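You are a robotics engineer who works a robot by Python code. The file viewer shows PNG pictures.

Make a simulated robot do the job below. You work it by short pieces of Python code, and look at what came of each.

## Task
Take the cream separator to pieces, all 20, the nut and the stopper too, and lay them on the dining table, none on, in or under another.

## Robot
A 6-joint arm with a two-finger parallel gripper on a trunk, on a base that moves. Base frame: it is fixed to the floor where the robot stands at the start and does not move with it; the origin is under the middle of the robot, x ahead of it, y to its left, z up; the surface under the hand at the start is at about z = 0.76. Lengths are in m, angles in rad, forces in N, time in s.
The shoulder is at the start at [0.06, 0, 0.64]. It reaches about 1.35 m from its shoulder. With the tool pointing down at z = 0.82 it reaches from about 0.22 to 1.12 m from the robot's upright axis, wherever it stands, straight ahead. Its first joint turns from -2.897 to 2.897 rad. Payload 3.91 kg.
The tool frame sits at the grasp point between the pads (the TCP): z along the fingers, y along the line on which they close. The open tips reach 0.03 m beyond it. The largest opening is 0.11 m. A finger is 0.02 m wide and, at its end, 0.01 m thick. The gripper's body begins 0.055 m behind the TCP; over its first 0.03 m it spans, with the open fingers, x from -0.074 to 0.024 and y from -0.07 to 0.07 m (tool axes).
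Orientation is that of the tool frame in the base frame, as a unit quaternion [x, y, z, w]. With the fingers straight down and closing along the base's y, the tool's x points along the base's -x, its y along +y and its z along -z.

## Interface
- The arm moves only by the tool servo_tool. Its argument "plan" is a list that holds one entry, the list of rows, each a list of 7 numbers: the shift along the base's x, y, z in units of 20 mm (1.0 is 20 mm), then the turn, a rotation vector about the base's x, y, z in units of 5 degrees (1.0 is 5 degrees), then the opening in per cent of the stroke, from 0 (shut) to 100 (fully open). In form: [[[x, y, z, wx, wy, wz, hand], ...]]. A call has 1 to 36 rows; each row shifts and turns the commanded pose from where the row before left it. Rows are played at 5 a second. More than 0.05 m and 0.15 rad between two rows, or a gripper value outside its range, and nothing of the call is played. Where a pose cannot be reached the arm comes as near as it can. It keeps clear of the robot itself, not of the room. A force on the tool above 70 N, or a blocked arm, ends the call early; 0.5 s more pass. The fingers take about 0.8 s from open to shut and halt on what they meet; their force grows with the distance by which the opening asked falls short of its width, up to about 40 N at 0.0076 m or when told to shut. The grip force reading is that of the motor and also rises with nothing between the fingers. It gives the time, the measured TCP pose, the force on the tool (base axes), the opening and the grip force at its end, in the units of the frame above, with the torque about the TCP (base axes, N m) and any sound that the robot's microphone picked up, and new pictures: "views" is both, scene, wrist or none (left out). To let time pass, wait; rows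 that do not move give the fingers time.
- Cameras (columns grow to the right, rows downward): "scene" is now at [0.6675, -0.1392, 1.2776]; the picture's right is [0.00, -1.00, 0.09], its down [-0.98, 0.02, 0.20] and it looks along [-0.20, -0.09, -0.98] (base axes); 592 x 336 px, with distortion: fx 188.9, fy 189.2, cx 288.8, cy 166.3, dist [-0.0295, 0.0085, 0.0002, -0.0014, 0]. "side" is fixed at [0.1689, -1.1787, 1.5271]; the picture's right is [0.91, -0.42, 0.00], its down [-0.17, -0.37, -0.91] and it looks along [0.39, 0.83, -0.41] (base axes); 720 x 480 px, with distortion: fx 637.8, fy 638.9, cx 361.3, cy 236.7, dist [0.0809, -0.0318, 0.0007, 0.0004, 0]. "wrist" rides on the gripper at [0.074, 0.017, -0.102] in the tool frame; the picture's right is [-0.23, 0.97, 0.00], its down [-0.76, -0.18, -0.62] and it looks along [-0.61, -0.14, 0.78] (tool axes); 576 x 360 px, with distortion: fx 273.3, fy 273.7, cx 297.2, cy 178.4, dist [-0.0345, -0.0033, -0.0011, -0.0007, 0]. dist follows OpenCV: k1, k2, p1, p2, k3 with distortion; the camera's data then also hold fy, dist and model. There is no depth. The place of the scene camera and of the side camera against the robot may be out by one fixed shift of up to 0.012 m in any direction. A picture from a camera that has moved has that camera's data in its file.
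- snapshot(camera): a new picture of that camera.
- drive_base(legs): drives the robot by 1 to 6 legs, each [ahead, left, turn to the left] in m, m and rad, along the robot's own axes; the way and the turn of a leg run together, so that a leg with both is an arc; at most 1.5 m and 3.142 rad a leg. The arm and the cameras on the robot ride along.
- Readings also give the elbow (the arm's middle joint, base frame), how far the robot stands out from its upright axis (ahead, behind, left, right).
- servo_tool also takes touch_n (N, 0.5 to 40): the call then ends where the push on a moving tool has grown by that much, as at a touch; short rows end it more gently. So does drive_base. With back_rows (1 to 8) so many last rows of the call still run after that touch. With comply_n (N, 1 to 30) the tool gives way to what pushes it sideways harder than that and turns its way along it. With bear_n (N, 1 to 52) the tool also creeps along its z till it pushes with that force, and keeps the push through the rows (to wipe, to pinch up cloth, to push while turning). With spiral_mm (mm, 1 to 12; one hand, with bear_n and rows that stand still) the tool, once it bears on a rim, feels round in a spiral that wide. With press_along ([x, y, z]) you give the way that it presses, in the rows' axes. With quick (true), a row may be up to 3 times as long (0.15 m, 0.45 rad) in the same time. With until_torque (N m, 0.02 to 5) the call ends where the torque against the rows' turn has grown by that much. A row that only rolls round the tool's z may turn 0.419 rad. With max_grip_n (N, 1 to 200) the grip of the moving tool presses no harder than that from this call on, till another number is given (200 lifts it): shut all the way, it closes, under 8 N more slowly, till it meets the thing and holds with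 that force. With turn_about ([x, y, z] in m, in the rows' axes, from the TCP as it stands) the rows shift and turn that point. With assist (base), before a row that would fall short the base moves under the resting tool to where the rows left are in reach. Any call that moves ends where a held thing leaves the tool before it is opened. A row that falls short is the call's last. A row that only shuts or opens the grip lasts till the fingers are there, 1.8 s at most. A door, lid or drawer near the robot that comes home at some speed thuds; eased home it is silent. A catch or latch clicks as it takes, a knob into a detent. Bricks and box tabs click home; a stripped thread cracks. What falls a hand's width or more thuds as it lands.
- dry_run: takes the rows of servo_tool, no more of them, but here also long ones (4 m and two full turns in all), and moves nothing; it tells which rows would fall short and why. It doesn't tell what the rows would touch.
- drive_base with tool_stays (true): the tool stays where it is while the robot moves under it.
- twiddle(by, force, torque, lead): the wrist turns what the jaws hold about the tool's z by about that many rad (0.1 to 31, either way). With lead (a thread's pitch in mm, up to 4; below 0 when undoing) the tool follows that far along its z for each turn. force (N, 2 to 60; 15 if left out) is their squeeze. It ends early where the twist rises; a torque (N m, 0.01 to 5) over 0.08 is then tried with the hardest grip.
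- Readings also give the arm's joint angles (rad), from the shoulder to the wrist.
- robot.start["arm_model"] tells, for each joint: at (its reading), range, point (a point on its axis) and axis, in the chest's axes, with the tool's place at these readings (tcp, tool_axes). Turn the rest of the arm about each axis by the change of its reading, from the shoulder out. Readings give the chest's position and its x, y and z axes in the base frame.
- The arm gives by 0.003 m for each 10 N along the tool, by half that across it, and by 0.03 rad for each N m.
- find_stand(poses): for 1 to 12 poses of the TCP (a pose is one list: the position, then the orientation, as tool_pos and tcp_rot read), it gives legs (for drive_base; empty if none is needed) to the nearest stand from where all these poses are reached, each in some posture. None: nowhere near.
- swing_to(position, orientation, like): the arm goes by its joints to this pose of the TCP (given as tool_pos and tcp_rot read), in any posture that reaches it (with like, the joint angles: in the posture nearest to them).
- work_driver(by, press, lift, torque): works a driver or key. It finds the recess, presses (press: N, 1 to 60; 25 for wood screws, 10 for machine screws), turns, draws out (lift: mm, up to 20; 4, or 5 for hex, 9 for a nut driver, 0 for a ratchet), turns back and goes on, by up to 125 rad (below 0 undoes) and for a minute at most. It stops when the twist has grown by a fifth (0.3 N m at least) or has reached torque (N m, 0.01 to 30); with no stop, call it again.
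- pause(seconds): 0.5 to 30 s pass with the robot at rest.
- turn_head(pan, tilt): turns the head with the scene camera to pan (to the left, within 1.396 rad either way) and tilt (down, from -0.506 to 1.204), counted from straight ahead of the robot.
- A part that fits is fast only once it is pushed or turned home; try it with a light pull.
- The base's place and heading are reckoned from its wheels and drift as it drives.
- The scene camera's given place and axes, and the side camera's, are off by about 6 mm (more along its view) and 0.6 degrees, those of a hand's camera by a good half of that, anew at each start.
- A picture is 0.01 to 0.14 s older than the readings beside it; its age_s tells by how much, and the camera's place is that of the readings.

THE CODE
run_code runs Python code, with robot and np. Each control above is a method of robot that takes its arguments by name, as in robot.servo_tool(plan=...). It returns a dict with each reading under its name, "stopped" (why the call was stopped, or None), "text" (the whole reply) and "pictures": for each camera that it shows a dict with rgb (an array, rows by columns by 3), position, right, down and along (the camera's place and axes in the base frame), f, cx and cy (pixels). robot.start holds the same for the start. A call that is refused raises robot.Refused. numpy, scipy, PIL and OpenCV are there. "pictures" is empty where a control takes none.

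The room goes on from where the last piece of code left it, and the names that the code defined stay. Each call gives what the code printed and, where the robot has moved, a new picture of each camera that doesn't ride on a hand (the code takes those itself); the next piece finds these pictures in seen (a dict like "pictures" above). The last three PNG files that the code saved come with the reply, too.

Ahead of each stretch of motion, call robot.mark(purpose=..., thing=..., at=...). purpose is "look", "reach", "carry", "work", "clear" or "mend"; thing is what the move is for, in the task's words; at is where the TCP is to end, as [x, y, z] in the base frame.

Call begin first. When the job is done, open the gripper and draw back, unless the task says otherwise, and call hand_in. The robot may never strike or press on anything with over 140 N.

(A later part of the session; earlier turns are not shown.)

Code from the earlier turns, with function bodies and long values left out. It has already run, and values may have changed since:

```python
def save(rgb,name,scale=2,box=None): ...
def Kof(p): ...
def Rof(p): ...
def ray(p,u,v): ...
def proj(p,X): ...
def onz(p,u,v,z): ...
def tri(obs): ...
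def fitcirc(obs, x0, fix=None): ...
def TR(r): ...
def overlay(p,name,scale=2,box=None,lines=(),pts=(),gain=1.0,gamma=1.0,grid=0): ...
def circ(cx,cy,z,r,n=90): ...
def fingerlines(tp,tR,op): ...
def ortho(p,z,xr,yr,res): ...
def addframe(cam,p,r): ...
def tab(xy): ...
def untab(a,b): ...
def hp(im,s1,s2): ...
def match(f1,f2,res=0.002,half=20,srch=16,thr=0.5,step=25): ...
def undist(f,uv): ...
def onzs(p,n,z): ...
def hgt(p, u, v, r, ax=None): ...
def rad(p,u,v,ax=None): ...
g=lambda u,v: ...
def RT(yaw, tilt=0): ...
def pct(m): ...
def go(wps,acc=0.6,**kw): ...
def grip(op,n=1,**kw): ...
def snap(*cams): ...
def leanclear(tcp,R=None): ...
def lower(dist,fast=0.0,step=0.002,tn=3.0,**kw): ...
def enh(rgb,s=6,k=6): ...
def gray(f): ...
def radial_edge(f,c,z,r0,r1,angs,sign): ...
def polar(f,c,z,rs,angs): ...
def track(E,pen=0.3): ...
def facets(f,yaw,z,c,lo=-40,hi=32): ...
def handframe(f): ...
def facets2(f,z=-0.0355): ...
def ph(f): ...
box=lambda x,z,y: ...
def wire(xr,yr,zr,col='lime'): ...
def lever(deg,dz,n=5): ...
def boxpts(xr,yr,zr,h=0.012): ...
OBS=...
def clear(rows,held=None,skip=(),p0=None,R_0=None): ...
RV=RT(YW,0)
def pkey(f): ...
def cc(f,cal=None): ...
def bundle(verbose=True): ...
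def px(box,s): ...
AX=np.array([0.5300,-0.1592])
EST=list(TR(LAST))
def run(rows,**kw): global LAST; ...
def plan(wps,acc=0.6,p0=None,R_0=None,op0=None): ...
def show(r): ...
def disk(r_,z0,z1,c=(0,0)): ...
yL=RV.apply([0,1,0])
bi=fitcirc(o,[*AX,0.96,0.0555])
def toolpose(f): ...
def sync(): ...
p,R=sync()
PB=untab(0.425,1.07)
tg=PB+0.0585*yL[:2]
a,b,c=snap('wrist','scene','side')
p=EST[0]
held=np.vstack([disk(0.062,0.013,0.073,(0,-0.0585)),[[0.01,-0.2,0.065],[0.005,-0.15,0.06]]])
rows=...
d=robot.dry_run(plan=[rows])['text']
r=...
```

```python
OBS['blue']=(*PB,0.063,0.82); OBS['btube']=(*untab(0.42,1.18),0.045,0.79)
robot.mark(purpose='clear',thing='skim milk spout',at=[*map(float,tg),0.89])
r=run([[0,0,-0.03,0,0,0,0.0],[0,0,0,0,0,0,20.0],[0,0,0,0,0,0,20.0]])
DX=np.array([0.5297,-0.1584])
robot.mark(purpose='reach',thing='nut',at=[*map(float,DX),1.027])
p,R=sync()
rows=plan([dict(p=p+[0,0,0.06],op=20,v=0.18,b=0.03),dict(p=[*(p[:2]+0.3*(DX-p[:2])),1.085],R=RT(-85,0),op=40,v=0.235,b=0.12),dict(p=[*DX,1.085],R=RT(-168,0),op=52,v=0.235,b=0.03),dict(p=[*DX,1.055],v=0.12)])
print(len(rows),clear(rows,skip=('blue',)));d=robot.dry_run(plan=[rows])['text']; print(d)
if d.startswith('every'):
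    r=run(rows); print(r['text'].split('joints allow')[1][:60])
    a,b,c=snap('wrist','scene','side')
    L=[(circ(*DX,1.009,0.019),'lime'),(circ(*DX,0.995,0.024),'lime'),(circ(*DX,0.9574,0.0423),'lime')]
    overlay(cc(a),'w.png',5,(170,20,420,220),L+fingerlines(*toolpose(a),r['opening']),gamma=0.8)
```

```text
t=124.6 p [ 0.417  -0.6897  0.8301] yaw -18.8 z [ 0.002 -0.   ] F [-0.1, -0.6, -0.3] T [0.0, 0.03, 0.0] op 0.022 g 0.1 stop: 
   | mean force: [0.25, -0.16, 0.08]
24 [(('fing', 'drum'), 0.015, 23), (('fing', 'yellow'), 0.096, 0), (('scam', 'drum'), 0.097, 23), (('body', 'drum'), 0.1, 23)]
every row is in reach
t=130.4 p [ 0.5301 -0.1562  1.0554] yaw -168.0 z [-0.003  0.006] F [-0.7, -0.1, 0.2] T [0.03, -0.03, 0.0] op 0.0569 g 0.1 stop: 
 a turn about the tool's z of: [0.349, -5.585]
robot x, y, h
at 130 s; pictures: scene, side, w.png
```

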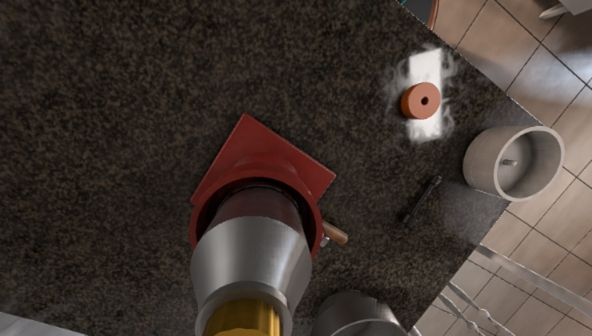

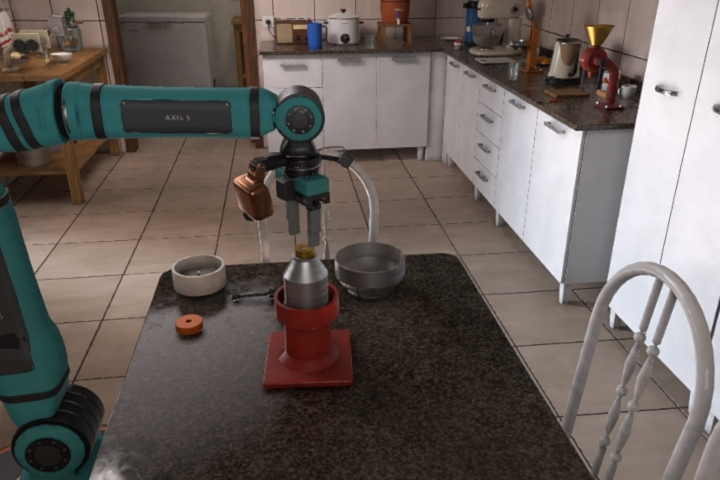

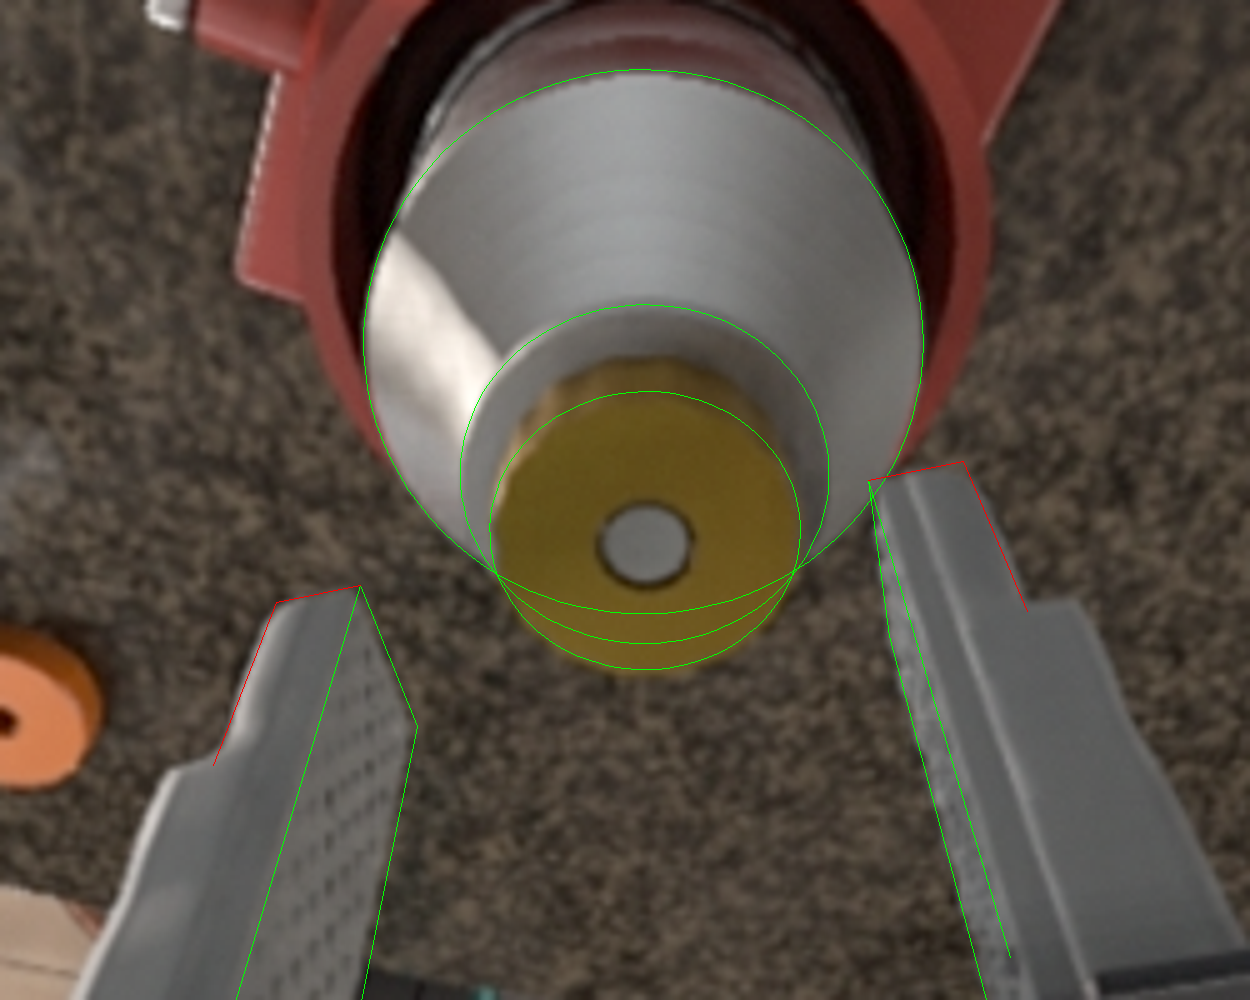

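```python
p,R=sync()
r=go([dict(p=[*DX,1.027],R=RT(-168,0),op=46,v=0.08)])
r=grip(0)
n0,s0=snap('wrist','side'); print(toolpose(n0)[0])
robot.mark(purpose='work',thing='nut',at=[*map(float,DX),1.03])
r=run([[0,0,0,0,0,0.6,0.0],[0,0,0,0,0,1.0,0.0],[0,0,0,0,0,1.6,0.0]]+[[0,0,0,0,0,3.0,0.0]]*5,until_torque=1.5)
n1,s1=snap('wrist','side'); print(toolpose(n1)[0])
im=np.hstack([f['rgb'][60:220,220:380] for f in (n0,n1)]); save(np.clip((im/255.)**0.7*255,0,255),'w.png',4.5)
```

```text
t=131.4 p [ 0.5282 -0.1585  1.0282] yaw -167.9 z [-0.002 -0.004] F [0.2, 0.6, -0.1] T [0.0, 0.01, -0.02] op 0.0503 g 0.0 stop: 
t=132.0 p [ 0.5283 -0.1588  1.0281] yaw -168.1 z [ 0.    -0.004] F [2.0, -1.4, 0.4] T [0.0, -0.08, -0.09] op 0.0365 g 40.0 stop: 
   | mean force: [0.64, -1.32, -0.01]
[ 0.5284 -0.1601  1.0276]
t=134.2 p [ 0.5297 -0.1595  1.028 ] yaw -77.1 z [0.003 0.   ] F [2.2, -1.3, 3.4] T [0.0, 0.01, -0.01] op 0.0365 g 40.1 stop: 
[ 0.5313 -0.1594  1.0281]
at 134 s; pictures: scene, side, w.png
```

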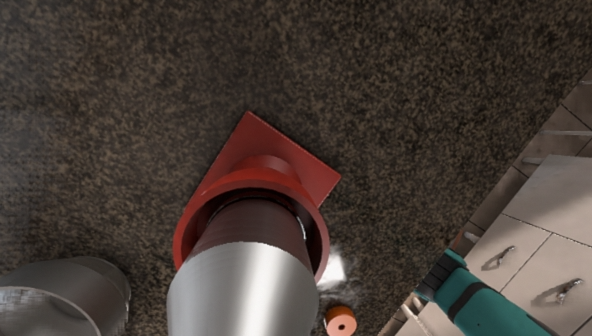

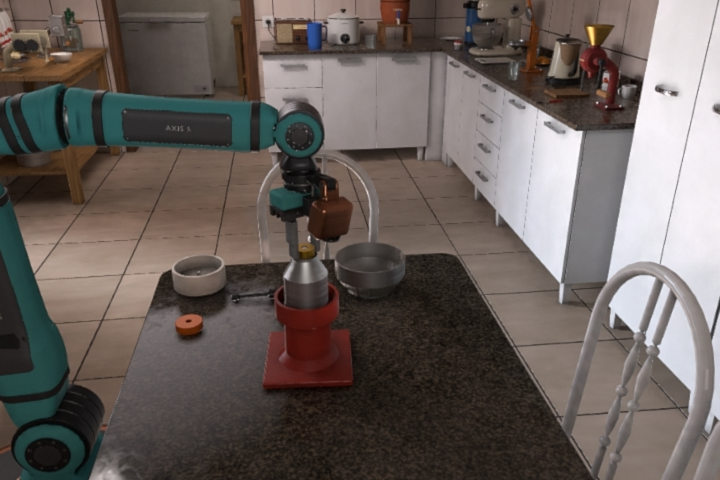

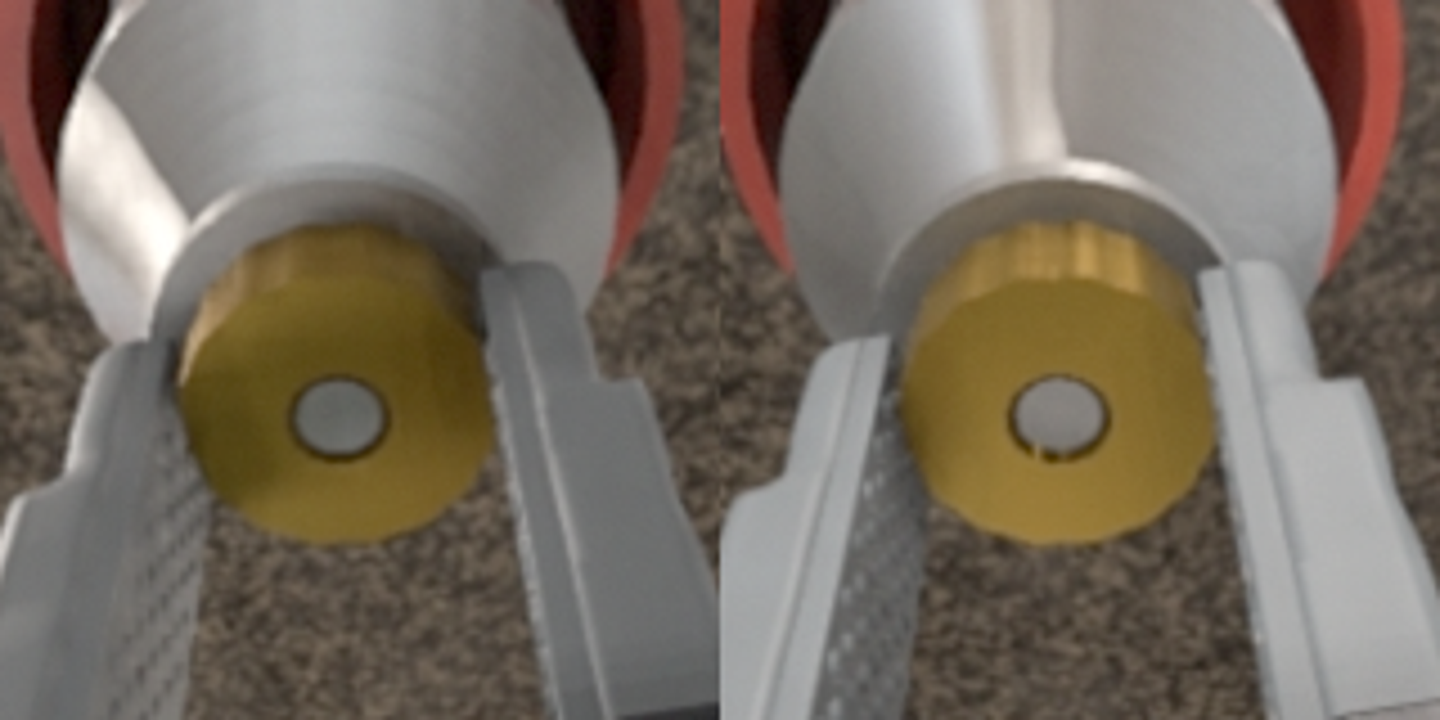

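```python
r=run([[0,0,0.05,0,0,2.0,0.0]]+[[0,0,0.011,0,0,4.0,0.0]]*10+[[0,0,0.005,0,0,2.5,0.0]]+[[0,0,0,0,0,0,0.0]]*2)
n2,s2_=snap('wrist','side'); print(toolpose(n2)[0]); print(r['text'].split('joints allow')[1][:50])
im=np.hstack([f['rgb'][60:220,220:380] for f in (n1,n2)]); save(np.clip((im/255.)**0.7*255,0,255),'w.png',4.5)
```

```text
t=137.2 p [ 0.5289 -0.1586  1.0293] yaw 145.7 z [-0.006  0.002] F [-1.8, 3.2, -2.4] T [0.02, 0.01, -0.08] op 0.0365 g 40.3 stop: 
   | mean force: [-1.08, 3.46, -2.46]
[ 0.5292 -0.159   1.0296]
 a turn about the tool's z of: [5.76, 0.0]
robot x
at 137 s; pictures: scene, side, w.png
```

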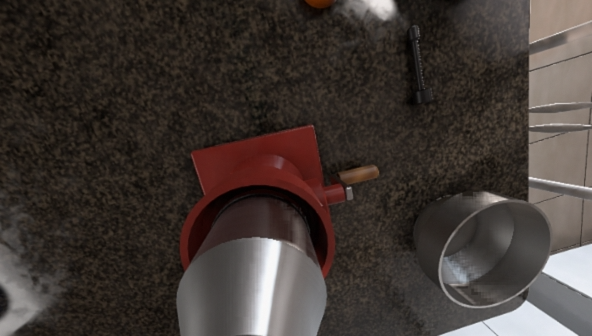

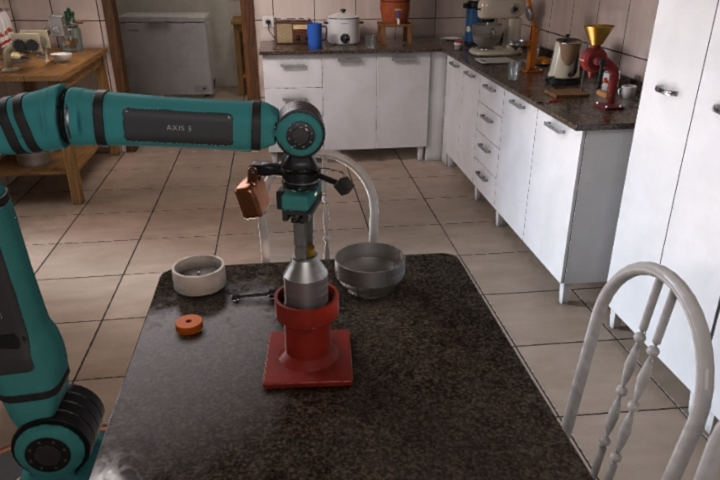

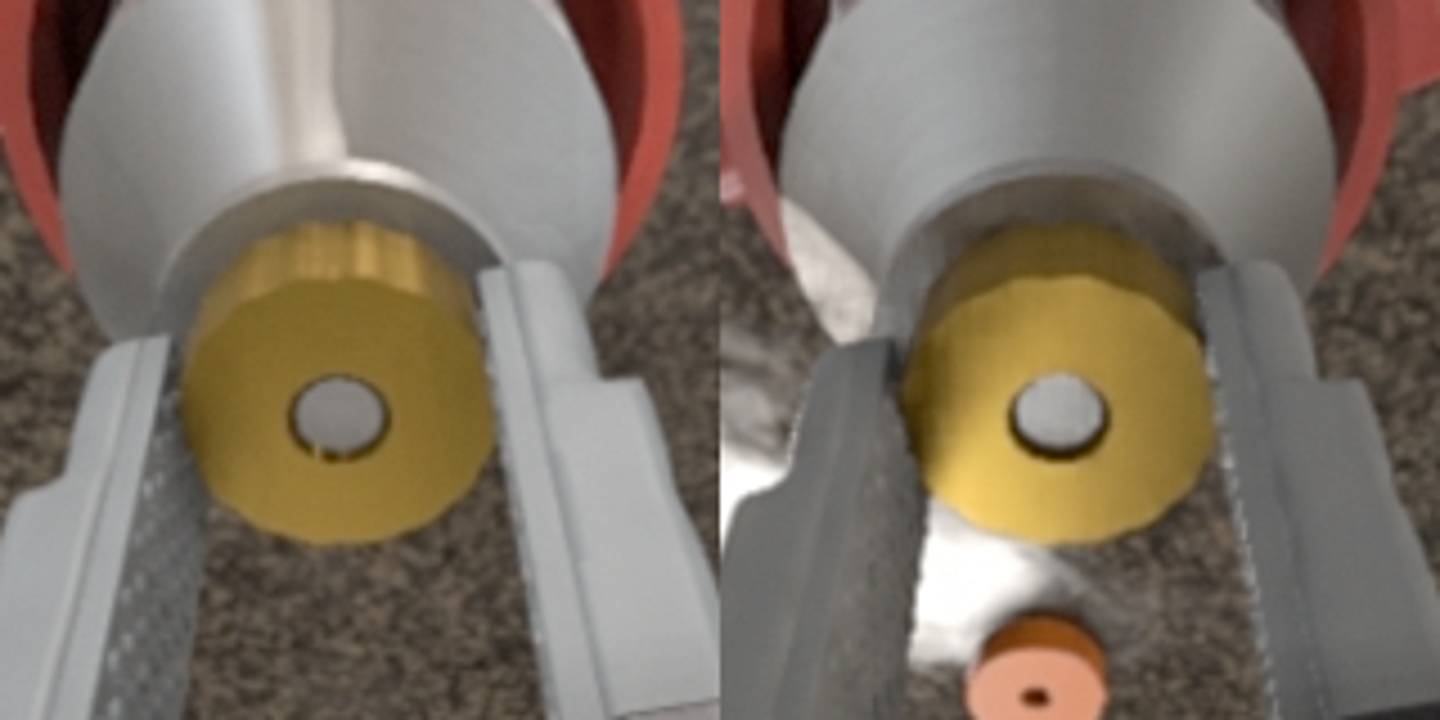

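```python
def stroke(back=315,fwd=315,pitch=0.002,pull=0.0010):
    nb=int(np.ceil(back/23.5))
    rows=[[0,0,-pull/0.02,0,0,0,43.0],[0,0,0,0,0,0,43.0]]+[[0,0,0,0,0,-back/nb/5,43.0]]*nb+[[0,0,0,0,0,0,43.0],[0,0,0,0,0,0,0.0]]
    r=run(rows)
    nf=int(np.ceil(fwd/21.5)); w=np.r_[0.5,np.ones(nf-1),0.5]; w=w/w.sum()
    rows=[[0,0,(pitch*fwd/360*x+(pull/3 if i<3 else 0))/0.02,0,0,fwd*x/5,0.0] for i,x in enumerate(w)]+[[0,0,0,0,0,0,0.0]]*2
    r=run(rows)
    f,=snap('wrist'); print(toolpose(f)[0]); return r,f
r,n3=stroke(322,317)
im=np.hstack([f['rgb'][60:220,220:380] for f in (n2,n3)]); save(np.clip((im/255.)**0.7*255,0,255),'w.png',4.5)
```

```text
t=142.1 p [ 0.5293 -0.1588  1.0293] yaw -176.7 z [-0.002 -0.   ] F [-0.7, 2.5, -1.1] T [0.04, -0.02, 0.0] op 0.0348 g 40.3 stop: 
   | mean force: [-0.62, 0.99, -0.07]
t=145.9 p [ 0.5295 -0.1586  1.031 ] yaw 140.6 z [0.001 0.002] F [-1.3, 4.6, -1.2] T [0.01, 0.0, -0.05] op 0.0348 g 39.8 stop: 
   | mean force: [-0.35, 3.47, -0.38]
[ 0.5279 -0.1591  1.0306]
at 146 s; pictures: scene, side, w.png
```

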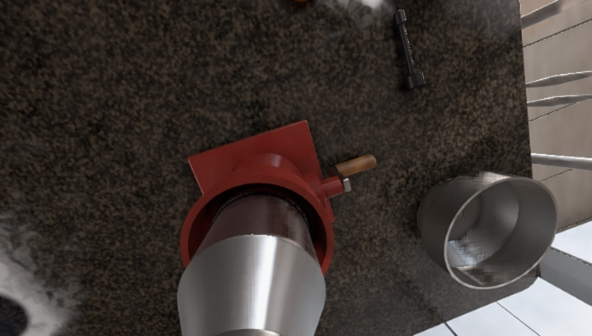

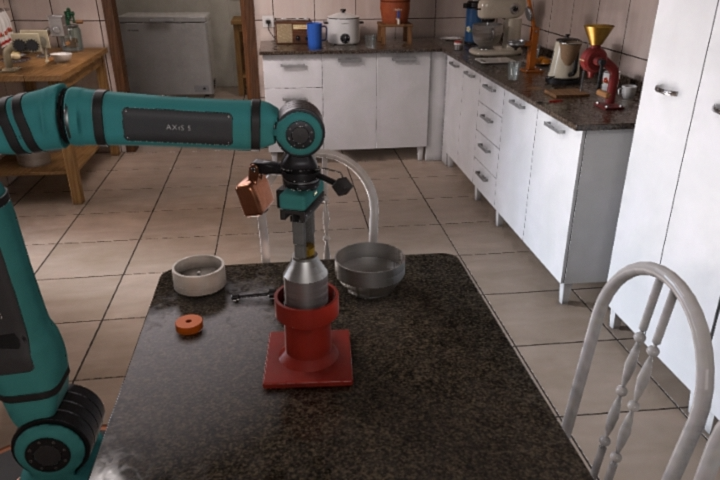

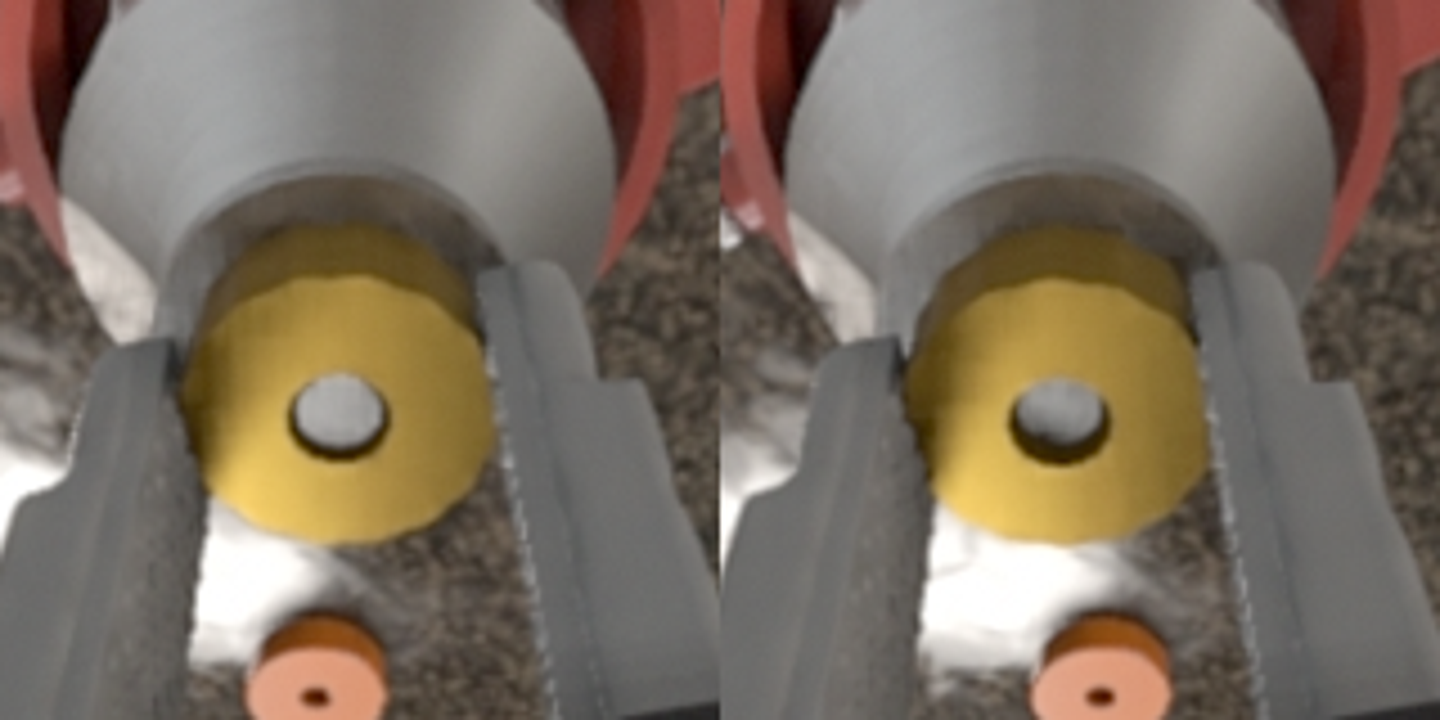

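```python
r=run([[0,0,0.06,0,0,0,0.0],[0,0,0.06,0,0,0,0.0],[0,0,0,0,0,0,0.0],[0,0,0,0,0,0,0.0],[0,0,0,0,0,0,0.0]])
n4,=snap('wrist'); print(toolpose(n4)[0])
im=np.hstack([f['rgb'][60:220,220:380] for f in (n3,n4)]); save(np.clip((im/255.)**0.7*255,0,255),'w.png',4.5)
```

```text
t=146.9 p [ 0.5295 -0.1586  1.0311] yaw 140.7 z [0.001 0.002] F [1.4, 2.4, -9.5] T [0.02, -0.09, -0.04] op 0.0348 g 39.8 stop: 
   | mean force: [-0.51, 3.31, -7.75]
[ 0.5279 -0.1591  1.0307]
at 147 s; pictures: scene, side, w.png
```

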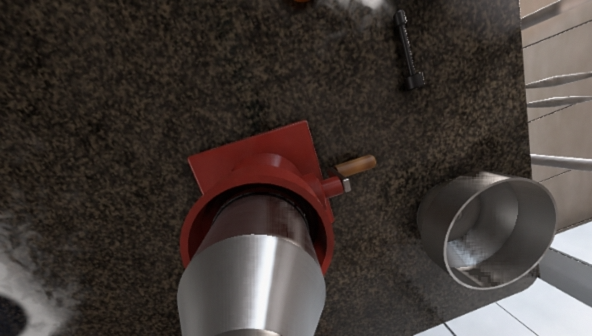

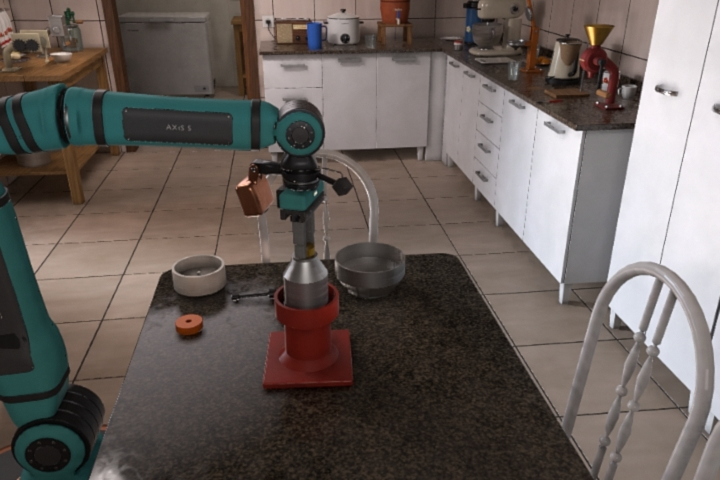

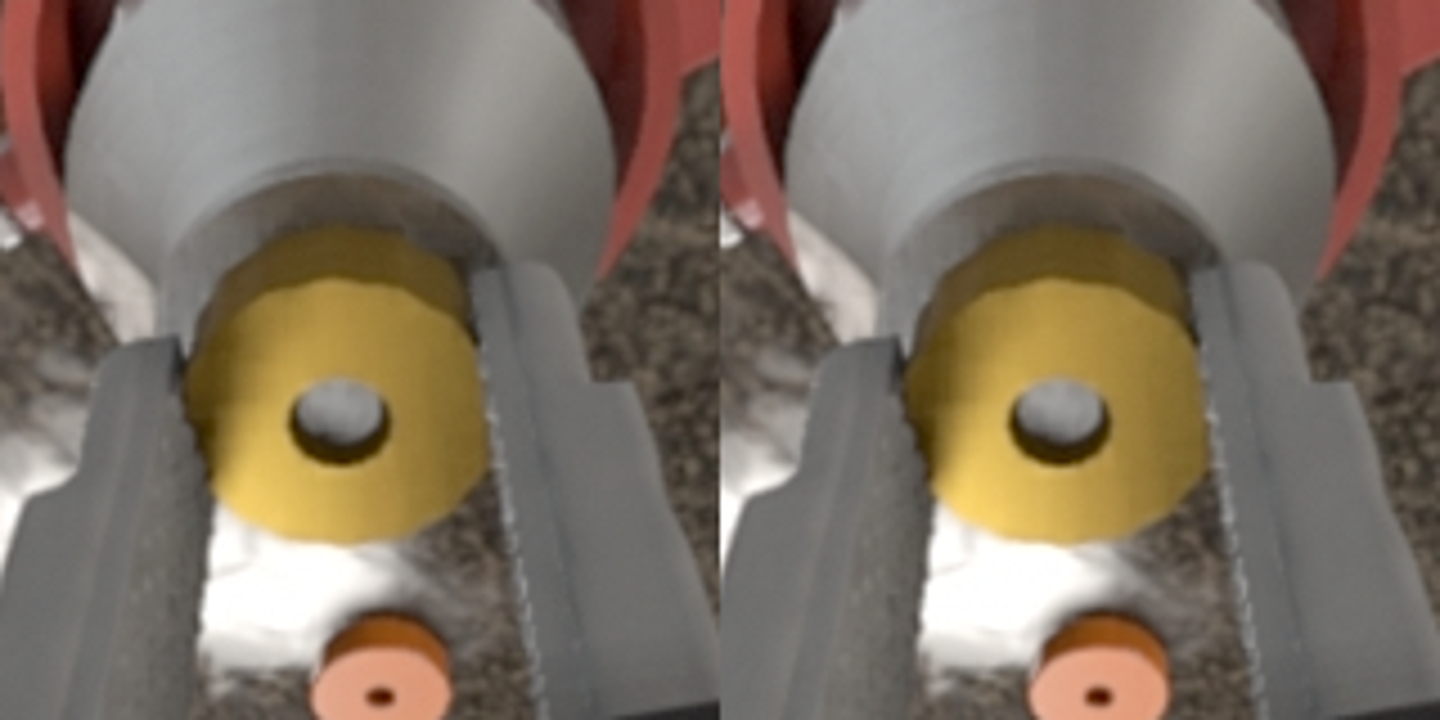

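```python
r,n5=stroke(317,317,pitch=0.002,pull=0.0024)
im=np.hstack([f['rgb'][60:220,220:380] for f in (n4,n5)]); save(np.clip((im/255.)**0.7*255,0,255),'w.png',4.5)
```

```text
t=151.6 p [ 0.531  -0.1583  1.0314] yaw -176.7 z [-0.004 -0.   ] F [0.0, 2.0, -1.1] T [0.0, -0.01, -0.01] op 0.0348 g 39.3 stop: 
   | mean force: [-0.2, 1.71, 0.08]
t=155.3 p [ 0.5292 -0.1581  1.0336] yaw 140.5 z [-0.003 -0.001] F [-0.8, 2.7, -7.0] T [0.0, -0.05, -0.03] op 0.0348 g 39.7 stop: 
   | mean force: [-0.46, 3.44, -6.23]
[ 0.5301 -0.1592  1.0325]
at 155 s; pictures: scene, side, w.png
```

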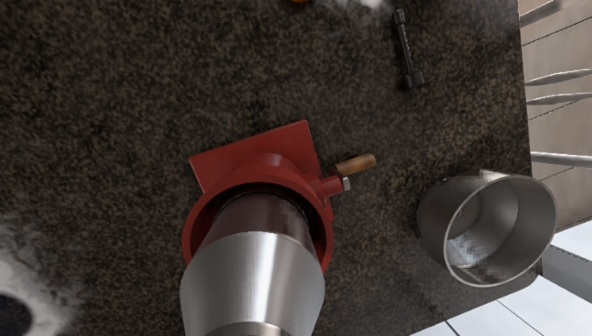

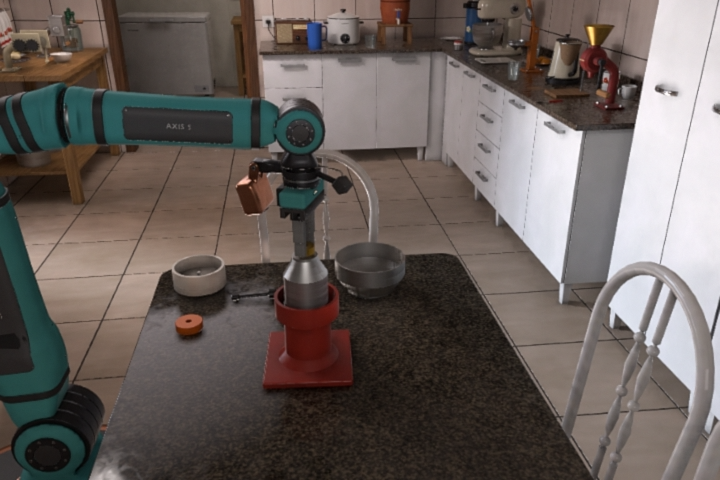

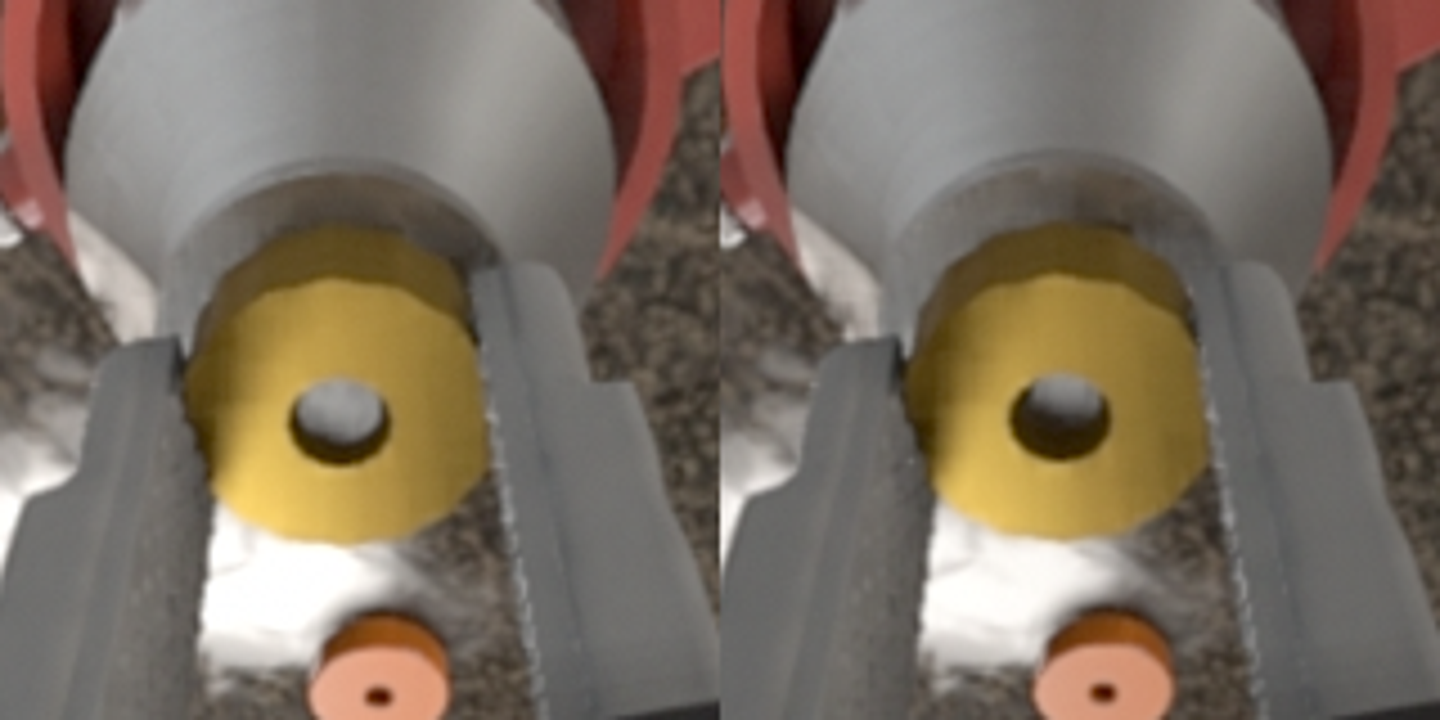

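```python
fs=[n5]
for k in range(2):
    r,f=stroke(317,317,pitch=0.002,pull=0.0020); fs.append(f)
    fz=r['mean force'][2] if 'mean force' in r else r['ft_force'][2]
    if fz>-3.0 or r['stopped']: break
print([k for k in r.keys()])
im=np.hstack([f['rgb'][60:220,220:380] for f in fs]); save(np.clip((im/255.)**0.7*255,0,255),'w.png',3.2)
```

```text
t=159.6 p [ 0.5295 -0.158   1.0341] yaw -176.7 z [0.002 0.   ] F [0.6, 3.3, 0.1] T [0.02, -0.04, 0.0] op 0.0348 g 39.9 stop: 
   | mean force: [0.27, 1.33, -0.04]
t=163.4 p [ 0.5295 -0.159   1.0364] yaw 140.4 z [ 0.001 -0.003] F [1.8, 1.9, -5.1] T [-0.03, -0.02, -0.04] op 0.0348 g 39.7 stop: 
   | mean force: [1.95, 0.99, -6.03]
[ 0.53   -0.1582  1.034 ]
t=168.0 p [ 0.5302 -0.1588  1.0346] yaw -176.6 z [-0.002  0.002] F [0.4, 2.7, 0.6] T [0.01, -0.04, 0.0] op 0.0348 g 39.6 stop: 
   | mean force: [-0.23, 1.84, 0.2]
t=171.8 p [ 0.53   -0.1602  1.0387] yaw 140.6 z [-0.003  0.003] F [-0.6, 0.6, -0.6] T [-0.03, -0.02, -0.04] op 0.0348 g 40.0 stop: 
   | mean force: [-0.43, -0.03, -1.16]
[ 0.5294 -0.1595  1.0394]
['stopped', 'text', 'time_s', 'tool_pos', 'tcp_rot', 'ft_force', 'mean force', 'ft_torque', 'opening', 'grip_force', 'joint angles', 'elbow', "joints allow a turn about the tool's z of", 'robot x, y, heading', 'stands out', 'chest position', 'chest axes', 'head pan, tilt', 'pictures']
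at 172 s; pictures: scene, side, w.png
```

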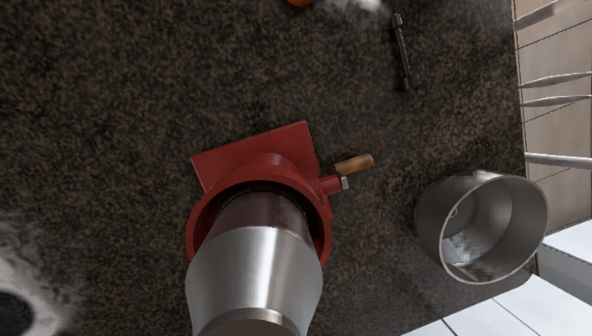

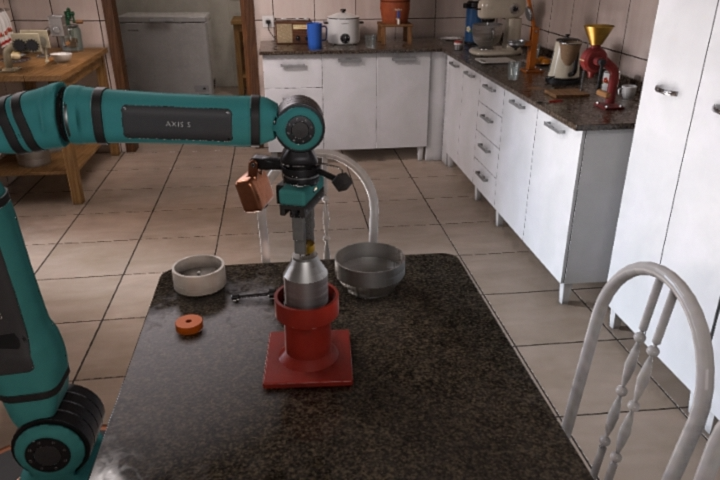

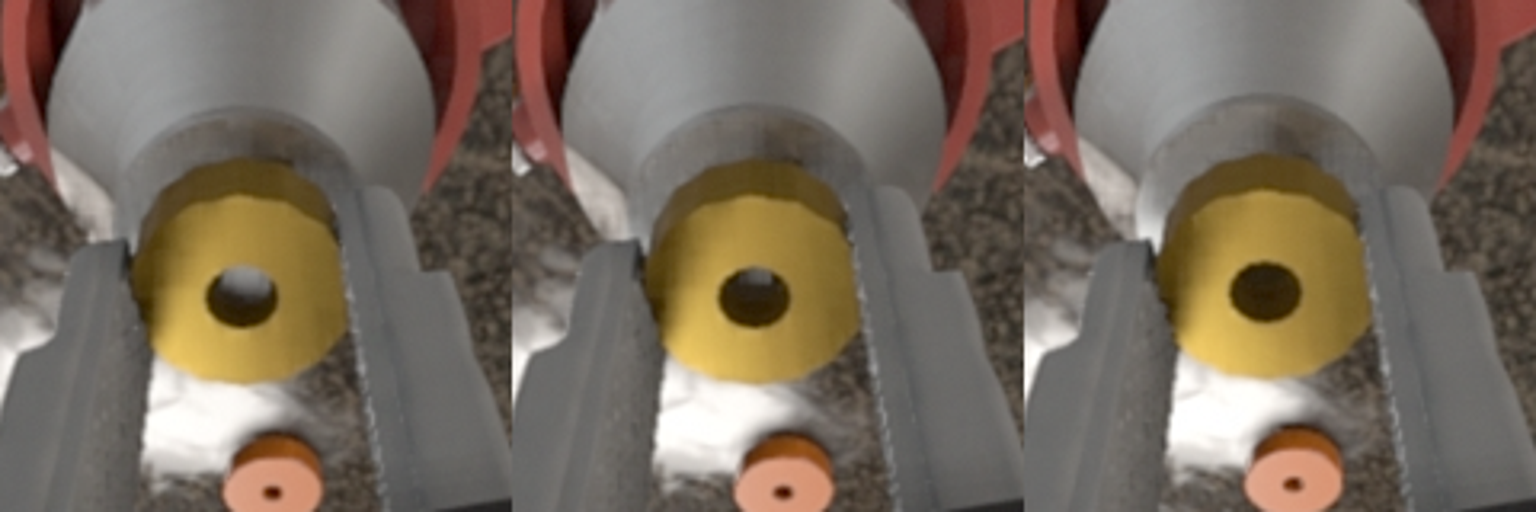

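```python
PN=untab(0.53,0.80); print(leanclear([*PN,0.79]))
robot.mark(purpose='carry',thing='nut',at=[*map(float,PN),0.792])
p,R=sync()
r=go([dict(p=p+[0,0,0.012],v=0.05)])
if r['ft_force'][2]>-4:
    p=EST[0]
    held=disk(0.019,0.017,0.034)
    rows=plan([dict(p=p+[0,0,0.035],v=0.15,b=0.02),dict(p=[*(PN+0.15*(p[:2]-PN)),1.03],R=RT(75,0),v=0.22,b=0.10),dict(p=[*PN,0.86],R=RT(50,0),v=0.22,b=0.05),dict(p=[*PN,0.804],v=0.14)])
    print(len(rows),clear(rows[2:],held,p0=p+np.sum(rows[:2],0)[:3]*0.02,R_0=R));d=robot.dry_run(plan=[rows])['text']; print(d)
    if d.startswith('every'):
        r=run(rows); r=lower(0.02,fast=0.005,tn=2.0)
        a,b=snap('wrist','scene'); overlay(cc(a),'w.png',2,None,gamma=0.8)
```

```text
0.027
t=172.5 p [ 0.53   -0.1591  1.0507] yaw 140.5 z [-0.003  0.003] F [-0.8, 0.0, -0.7] T [0.03, 0.0, 0.02] op 0.0348 g 39.4 stop: 
19 [(('held', 'drum'), 0.031, 2), (('fing', 'drum'), 0.036, 2), (('scam', 'drum'), 0.097, 5), (('body', 'drum'), 0.116, 2)]
every row is in reach
t=176.7 p [ 0.5815 -0.5194  0.8043] yaw 49.9 z [-0.009  0.   ] F [-0.4, 0.4, -1.6] T [-0.01, 0.01, 0.01] op 0.0348 g 39.5 stop: 
t=178.3 p [ 0.5821 -0.5192  0.7933] yaw 49.9 z [-0.009  0.   ] F [0.3, 0.3, -0.5] T [-0.03, 0.02, -0.02] op 0.0348 g 40.0 stop: stopped in row 5: the force on the tool changed by as much a
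at 178 s; pictures: scene, side, w.png
```

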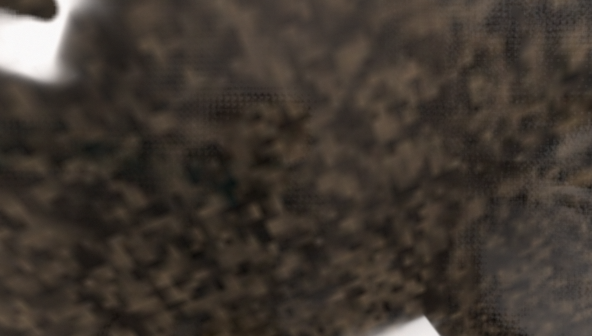

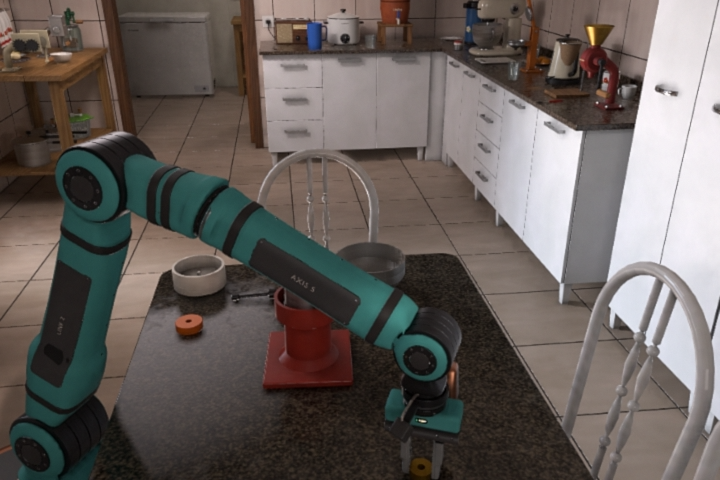

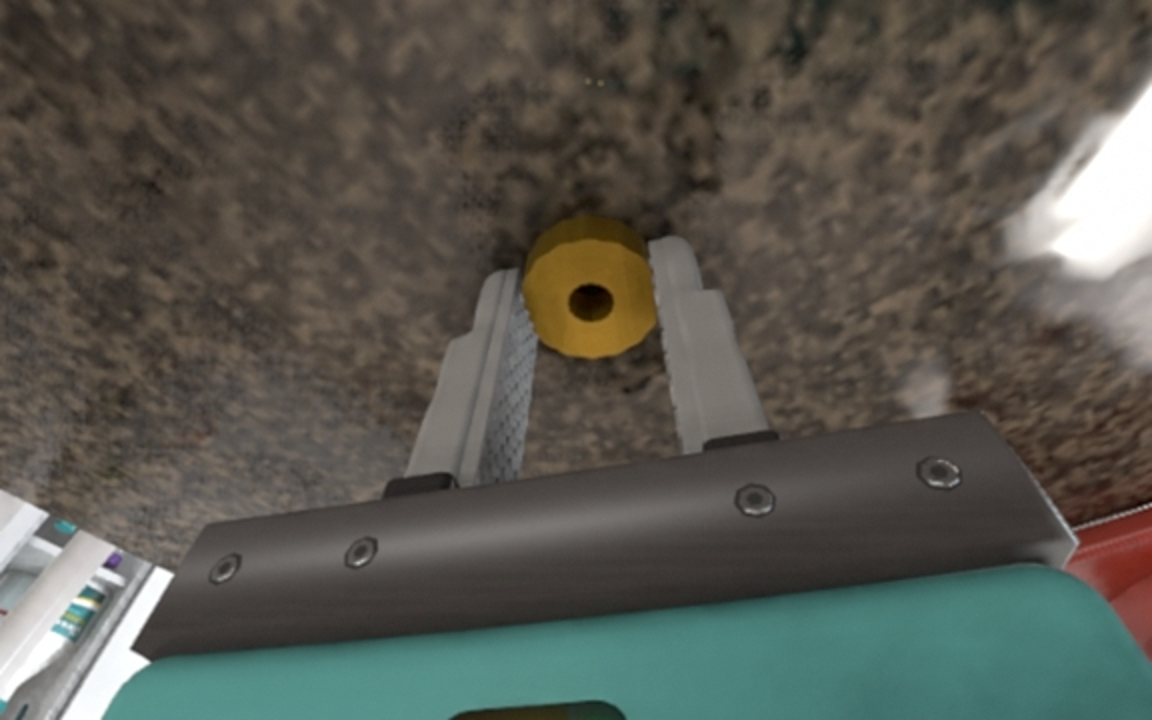

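```python
OBS['nut']=(*PN,0.02,0.776)
robot.mark(purpose='clear',thing='nut',at=[*map(float,PN),0.85])
r=run([[0,0,-0.02,0,0,0,0.0],[0,0,0,0,0,0,46.0],[0,0,0,0,0,0,46.0]])
DX=np.array([0.5295,-0.1587])
robot.mark(purpose='reach',thing='drum hood',at=[*map(float,DX),0.968])
p,R=sync()
rows=plan([dict(p=p+[0,0,0.05],op=46,v=0.18,b=0.03),dict(p=[*(p[:2]+0.25*(DX-p[:2])),1.075],R=RT(10,0),op=80,v=0.23,b=0.10),dict(p=[*DX,1.08],R=RV,op=93,v=0.23,b=0.03),dict(p=[*DX,0.968],v=0.12)])
print(len(rows),clear(rows,skip=('nut',)))
r=run(rows)
a,=snap('wrist'); p,R=toolpose(a); print(p)
r=grip(0)
PH=untab(0.11,0.905)
robot.mark(purpose='carry',thing='drum hood',at=[*map(float,PH),0.835])
p=EST[0]
r=go([dict(p=p+[0,0,0.008],v=0.03),dict(p=p+[0,0,0.03],v=0.06)])
a,b,c=snap('wrist','scene','side')
overlay(cc(a),'w.png',2,None,gamma=0.7)
overlay(cc(c),'s.png',7,(245,200,370,340),gamma=0.7,grid=10)
```

```text
t=179.1 p [ 0.5822 -0.5193  0.7928] yaw 49.9 z [-0.007  0.001] F [0.1, -0.2, 0.8] T [0.02, 0.01, -0.01] op 0.0507 g 0.0 stop: 
   | mean force: [0.31, -0.12, -0.5]
20 [(('fing', 'drum'), 0.008, 19), (('scam', 'drum'), 0.01, 19), (('body', 'drum'), 0.012, 19), (('fing', 'sep'), 0.027, 19)]
t=183.6 p [ 0.5282 -0.158   0.9688] yaw -18.9 z [-0.002 -0.002] F [0.3, 0.1, -0.3] T [-0.01, 0.03, -0.02] op 0.1015 g 0.1 stop: 
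[ 0.5284 -0.158   0.9691]
t=185.0 p [ 0.5284 -0.1581  0.9685] yaw -18.9 z [-0.002 -0.002] F [-0.1, -0.3, -0.8] T [-0.01, 0.0, -0.02] op 0.0838 g 39.7 stop: 
   | mean force: [0.17, 0.25, -0.13]
t=186.3 p [ 0.5282 -0.1591  0.9986] yaw -18.8 z [-0.004 -0.001] F [0.0, 0.8, -3.6] T [-0.02, 0.01, 0.04] op 0.0838 g 40.1 stop:
at 186 s; pictures: scene, side, w.png, s.png
```

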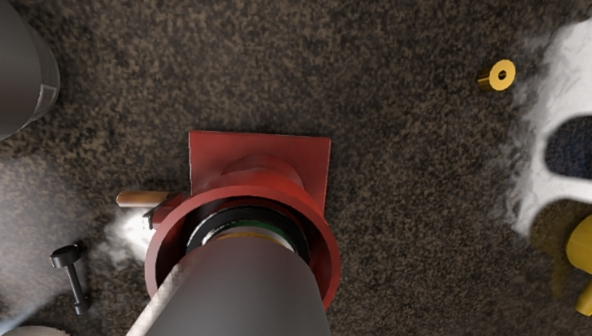

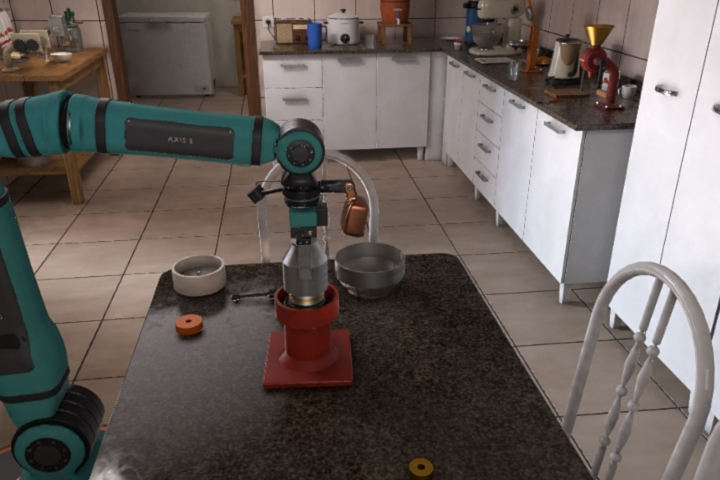

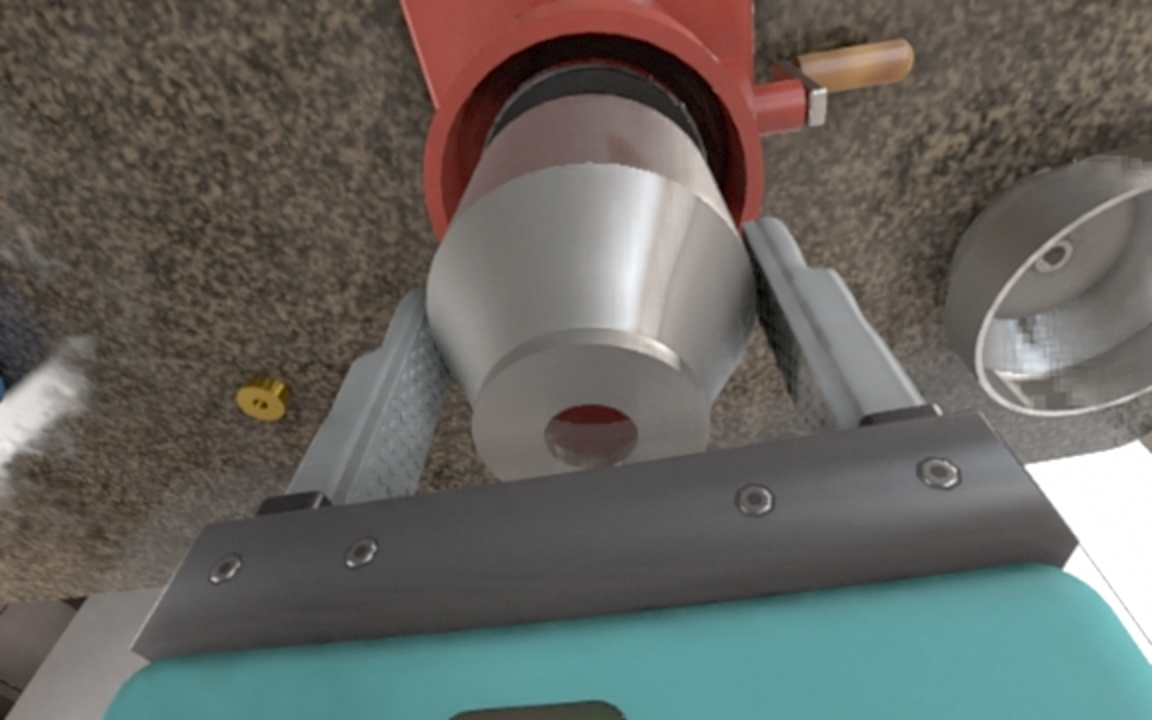

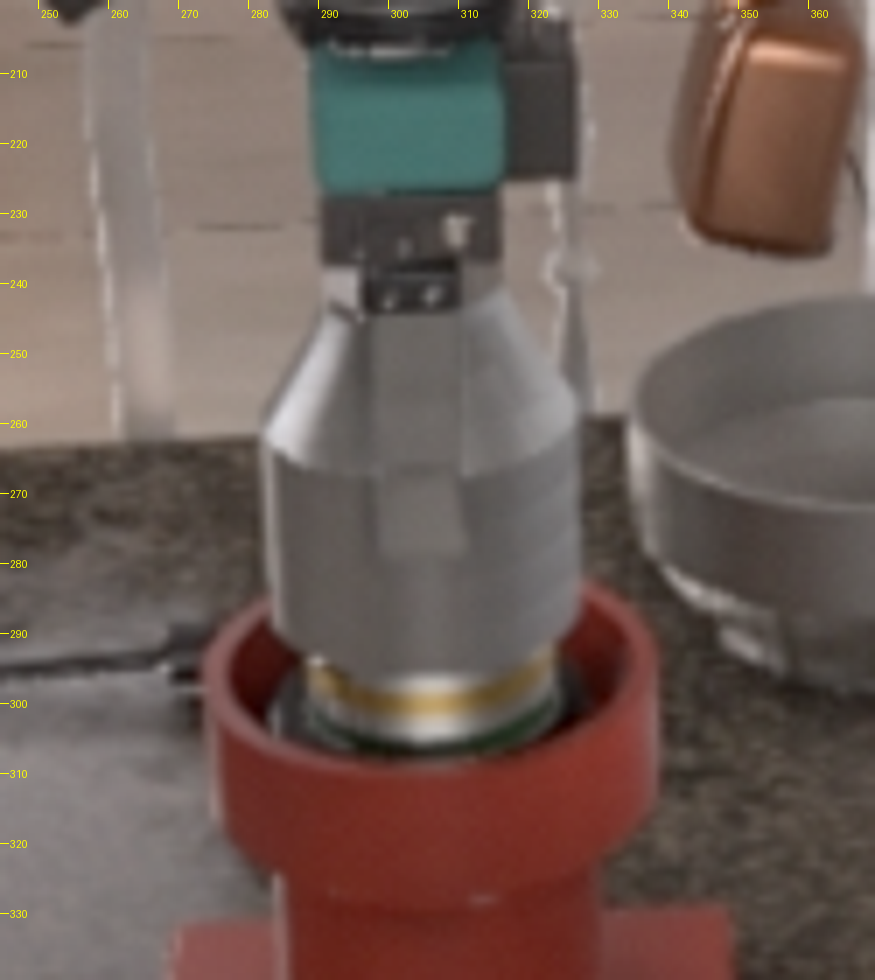

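```python
s2=cc(c); g2=px((245,200),7); hb=hgt(s2,*g2(430,677),0.0423); print('hood bottom',hb)
p,R=sync(); off=p[2]-hb; print(off)
held=np.vstack([disk(0.0425,0.01,off)])
r=go([dict(p=p+[0,0,0.05],v=0.08),dict(p=p+[0,0,0.105],v=0.12)])
a,b,c=snap('wrist','scene','side'); hd_=(a,b,c)
overlay(cc(c),'s.png',7,(245,200,370,340),gamma=0.7,grid=10)
overlay(cc(b),'c.png',5,(170,110,370,290),gamma=0.7)
```

```text
hood bottom 0.9297957929298645
0.0682272292269267
t=188.6 p [ 0.5279 -0.1588  1.1036] yaw -18.8 z [-0.004 -0.001] F [0.3, -0.3, -3.4] T [-0.03, -0.01, -0.02] op 0.0838 g 40.0 stop:
at 189 s; pictures: scene, side, s.png, c.png
```

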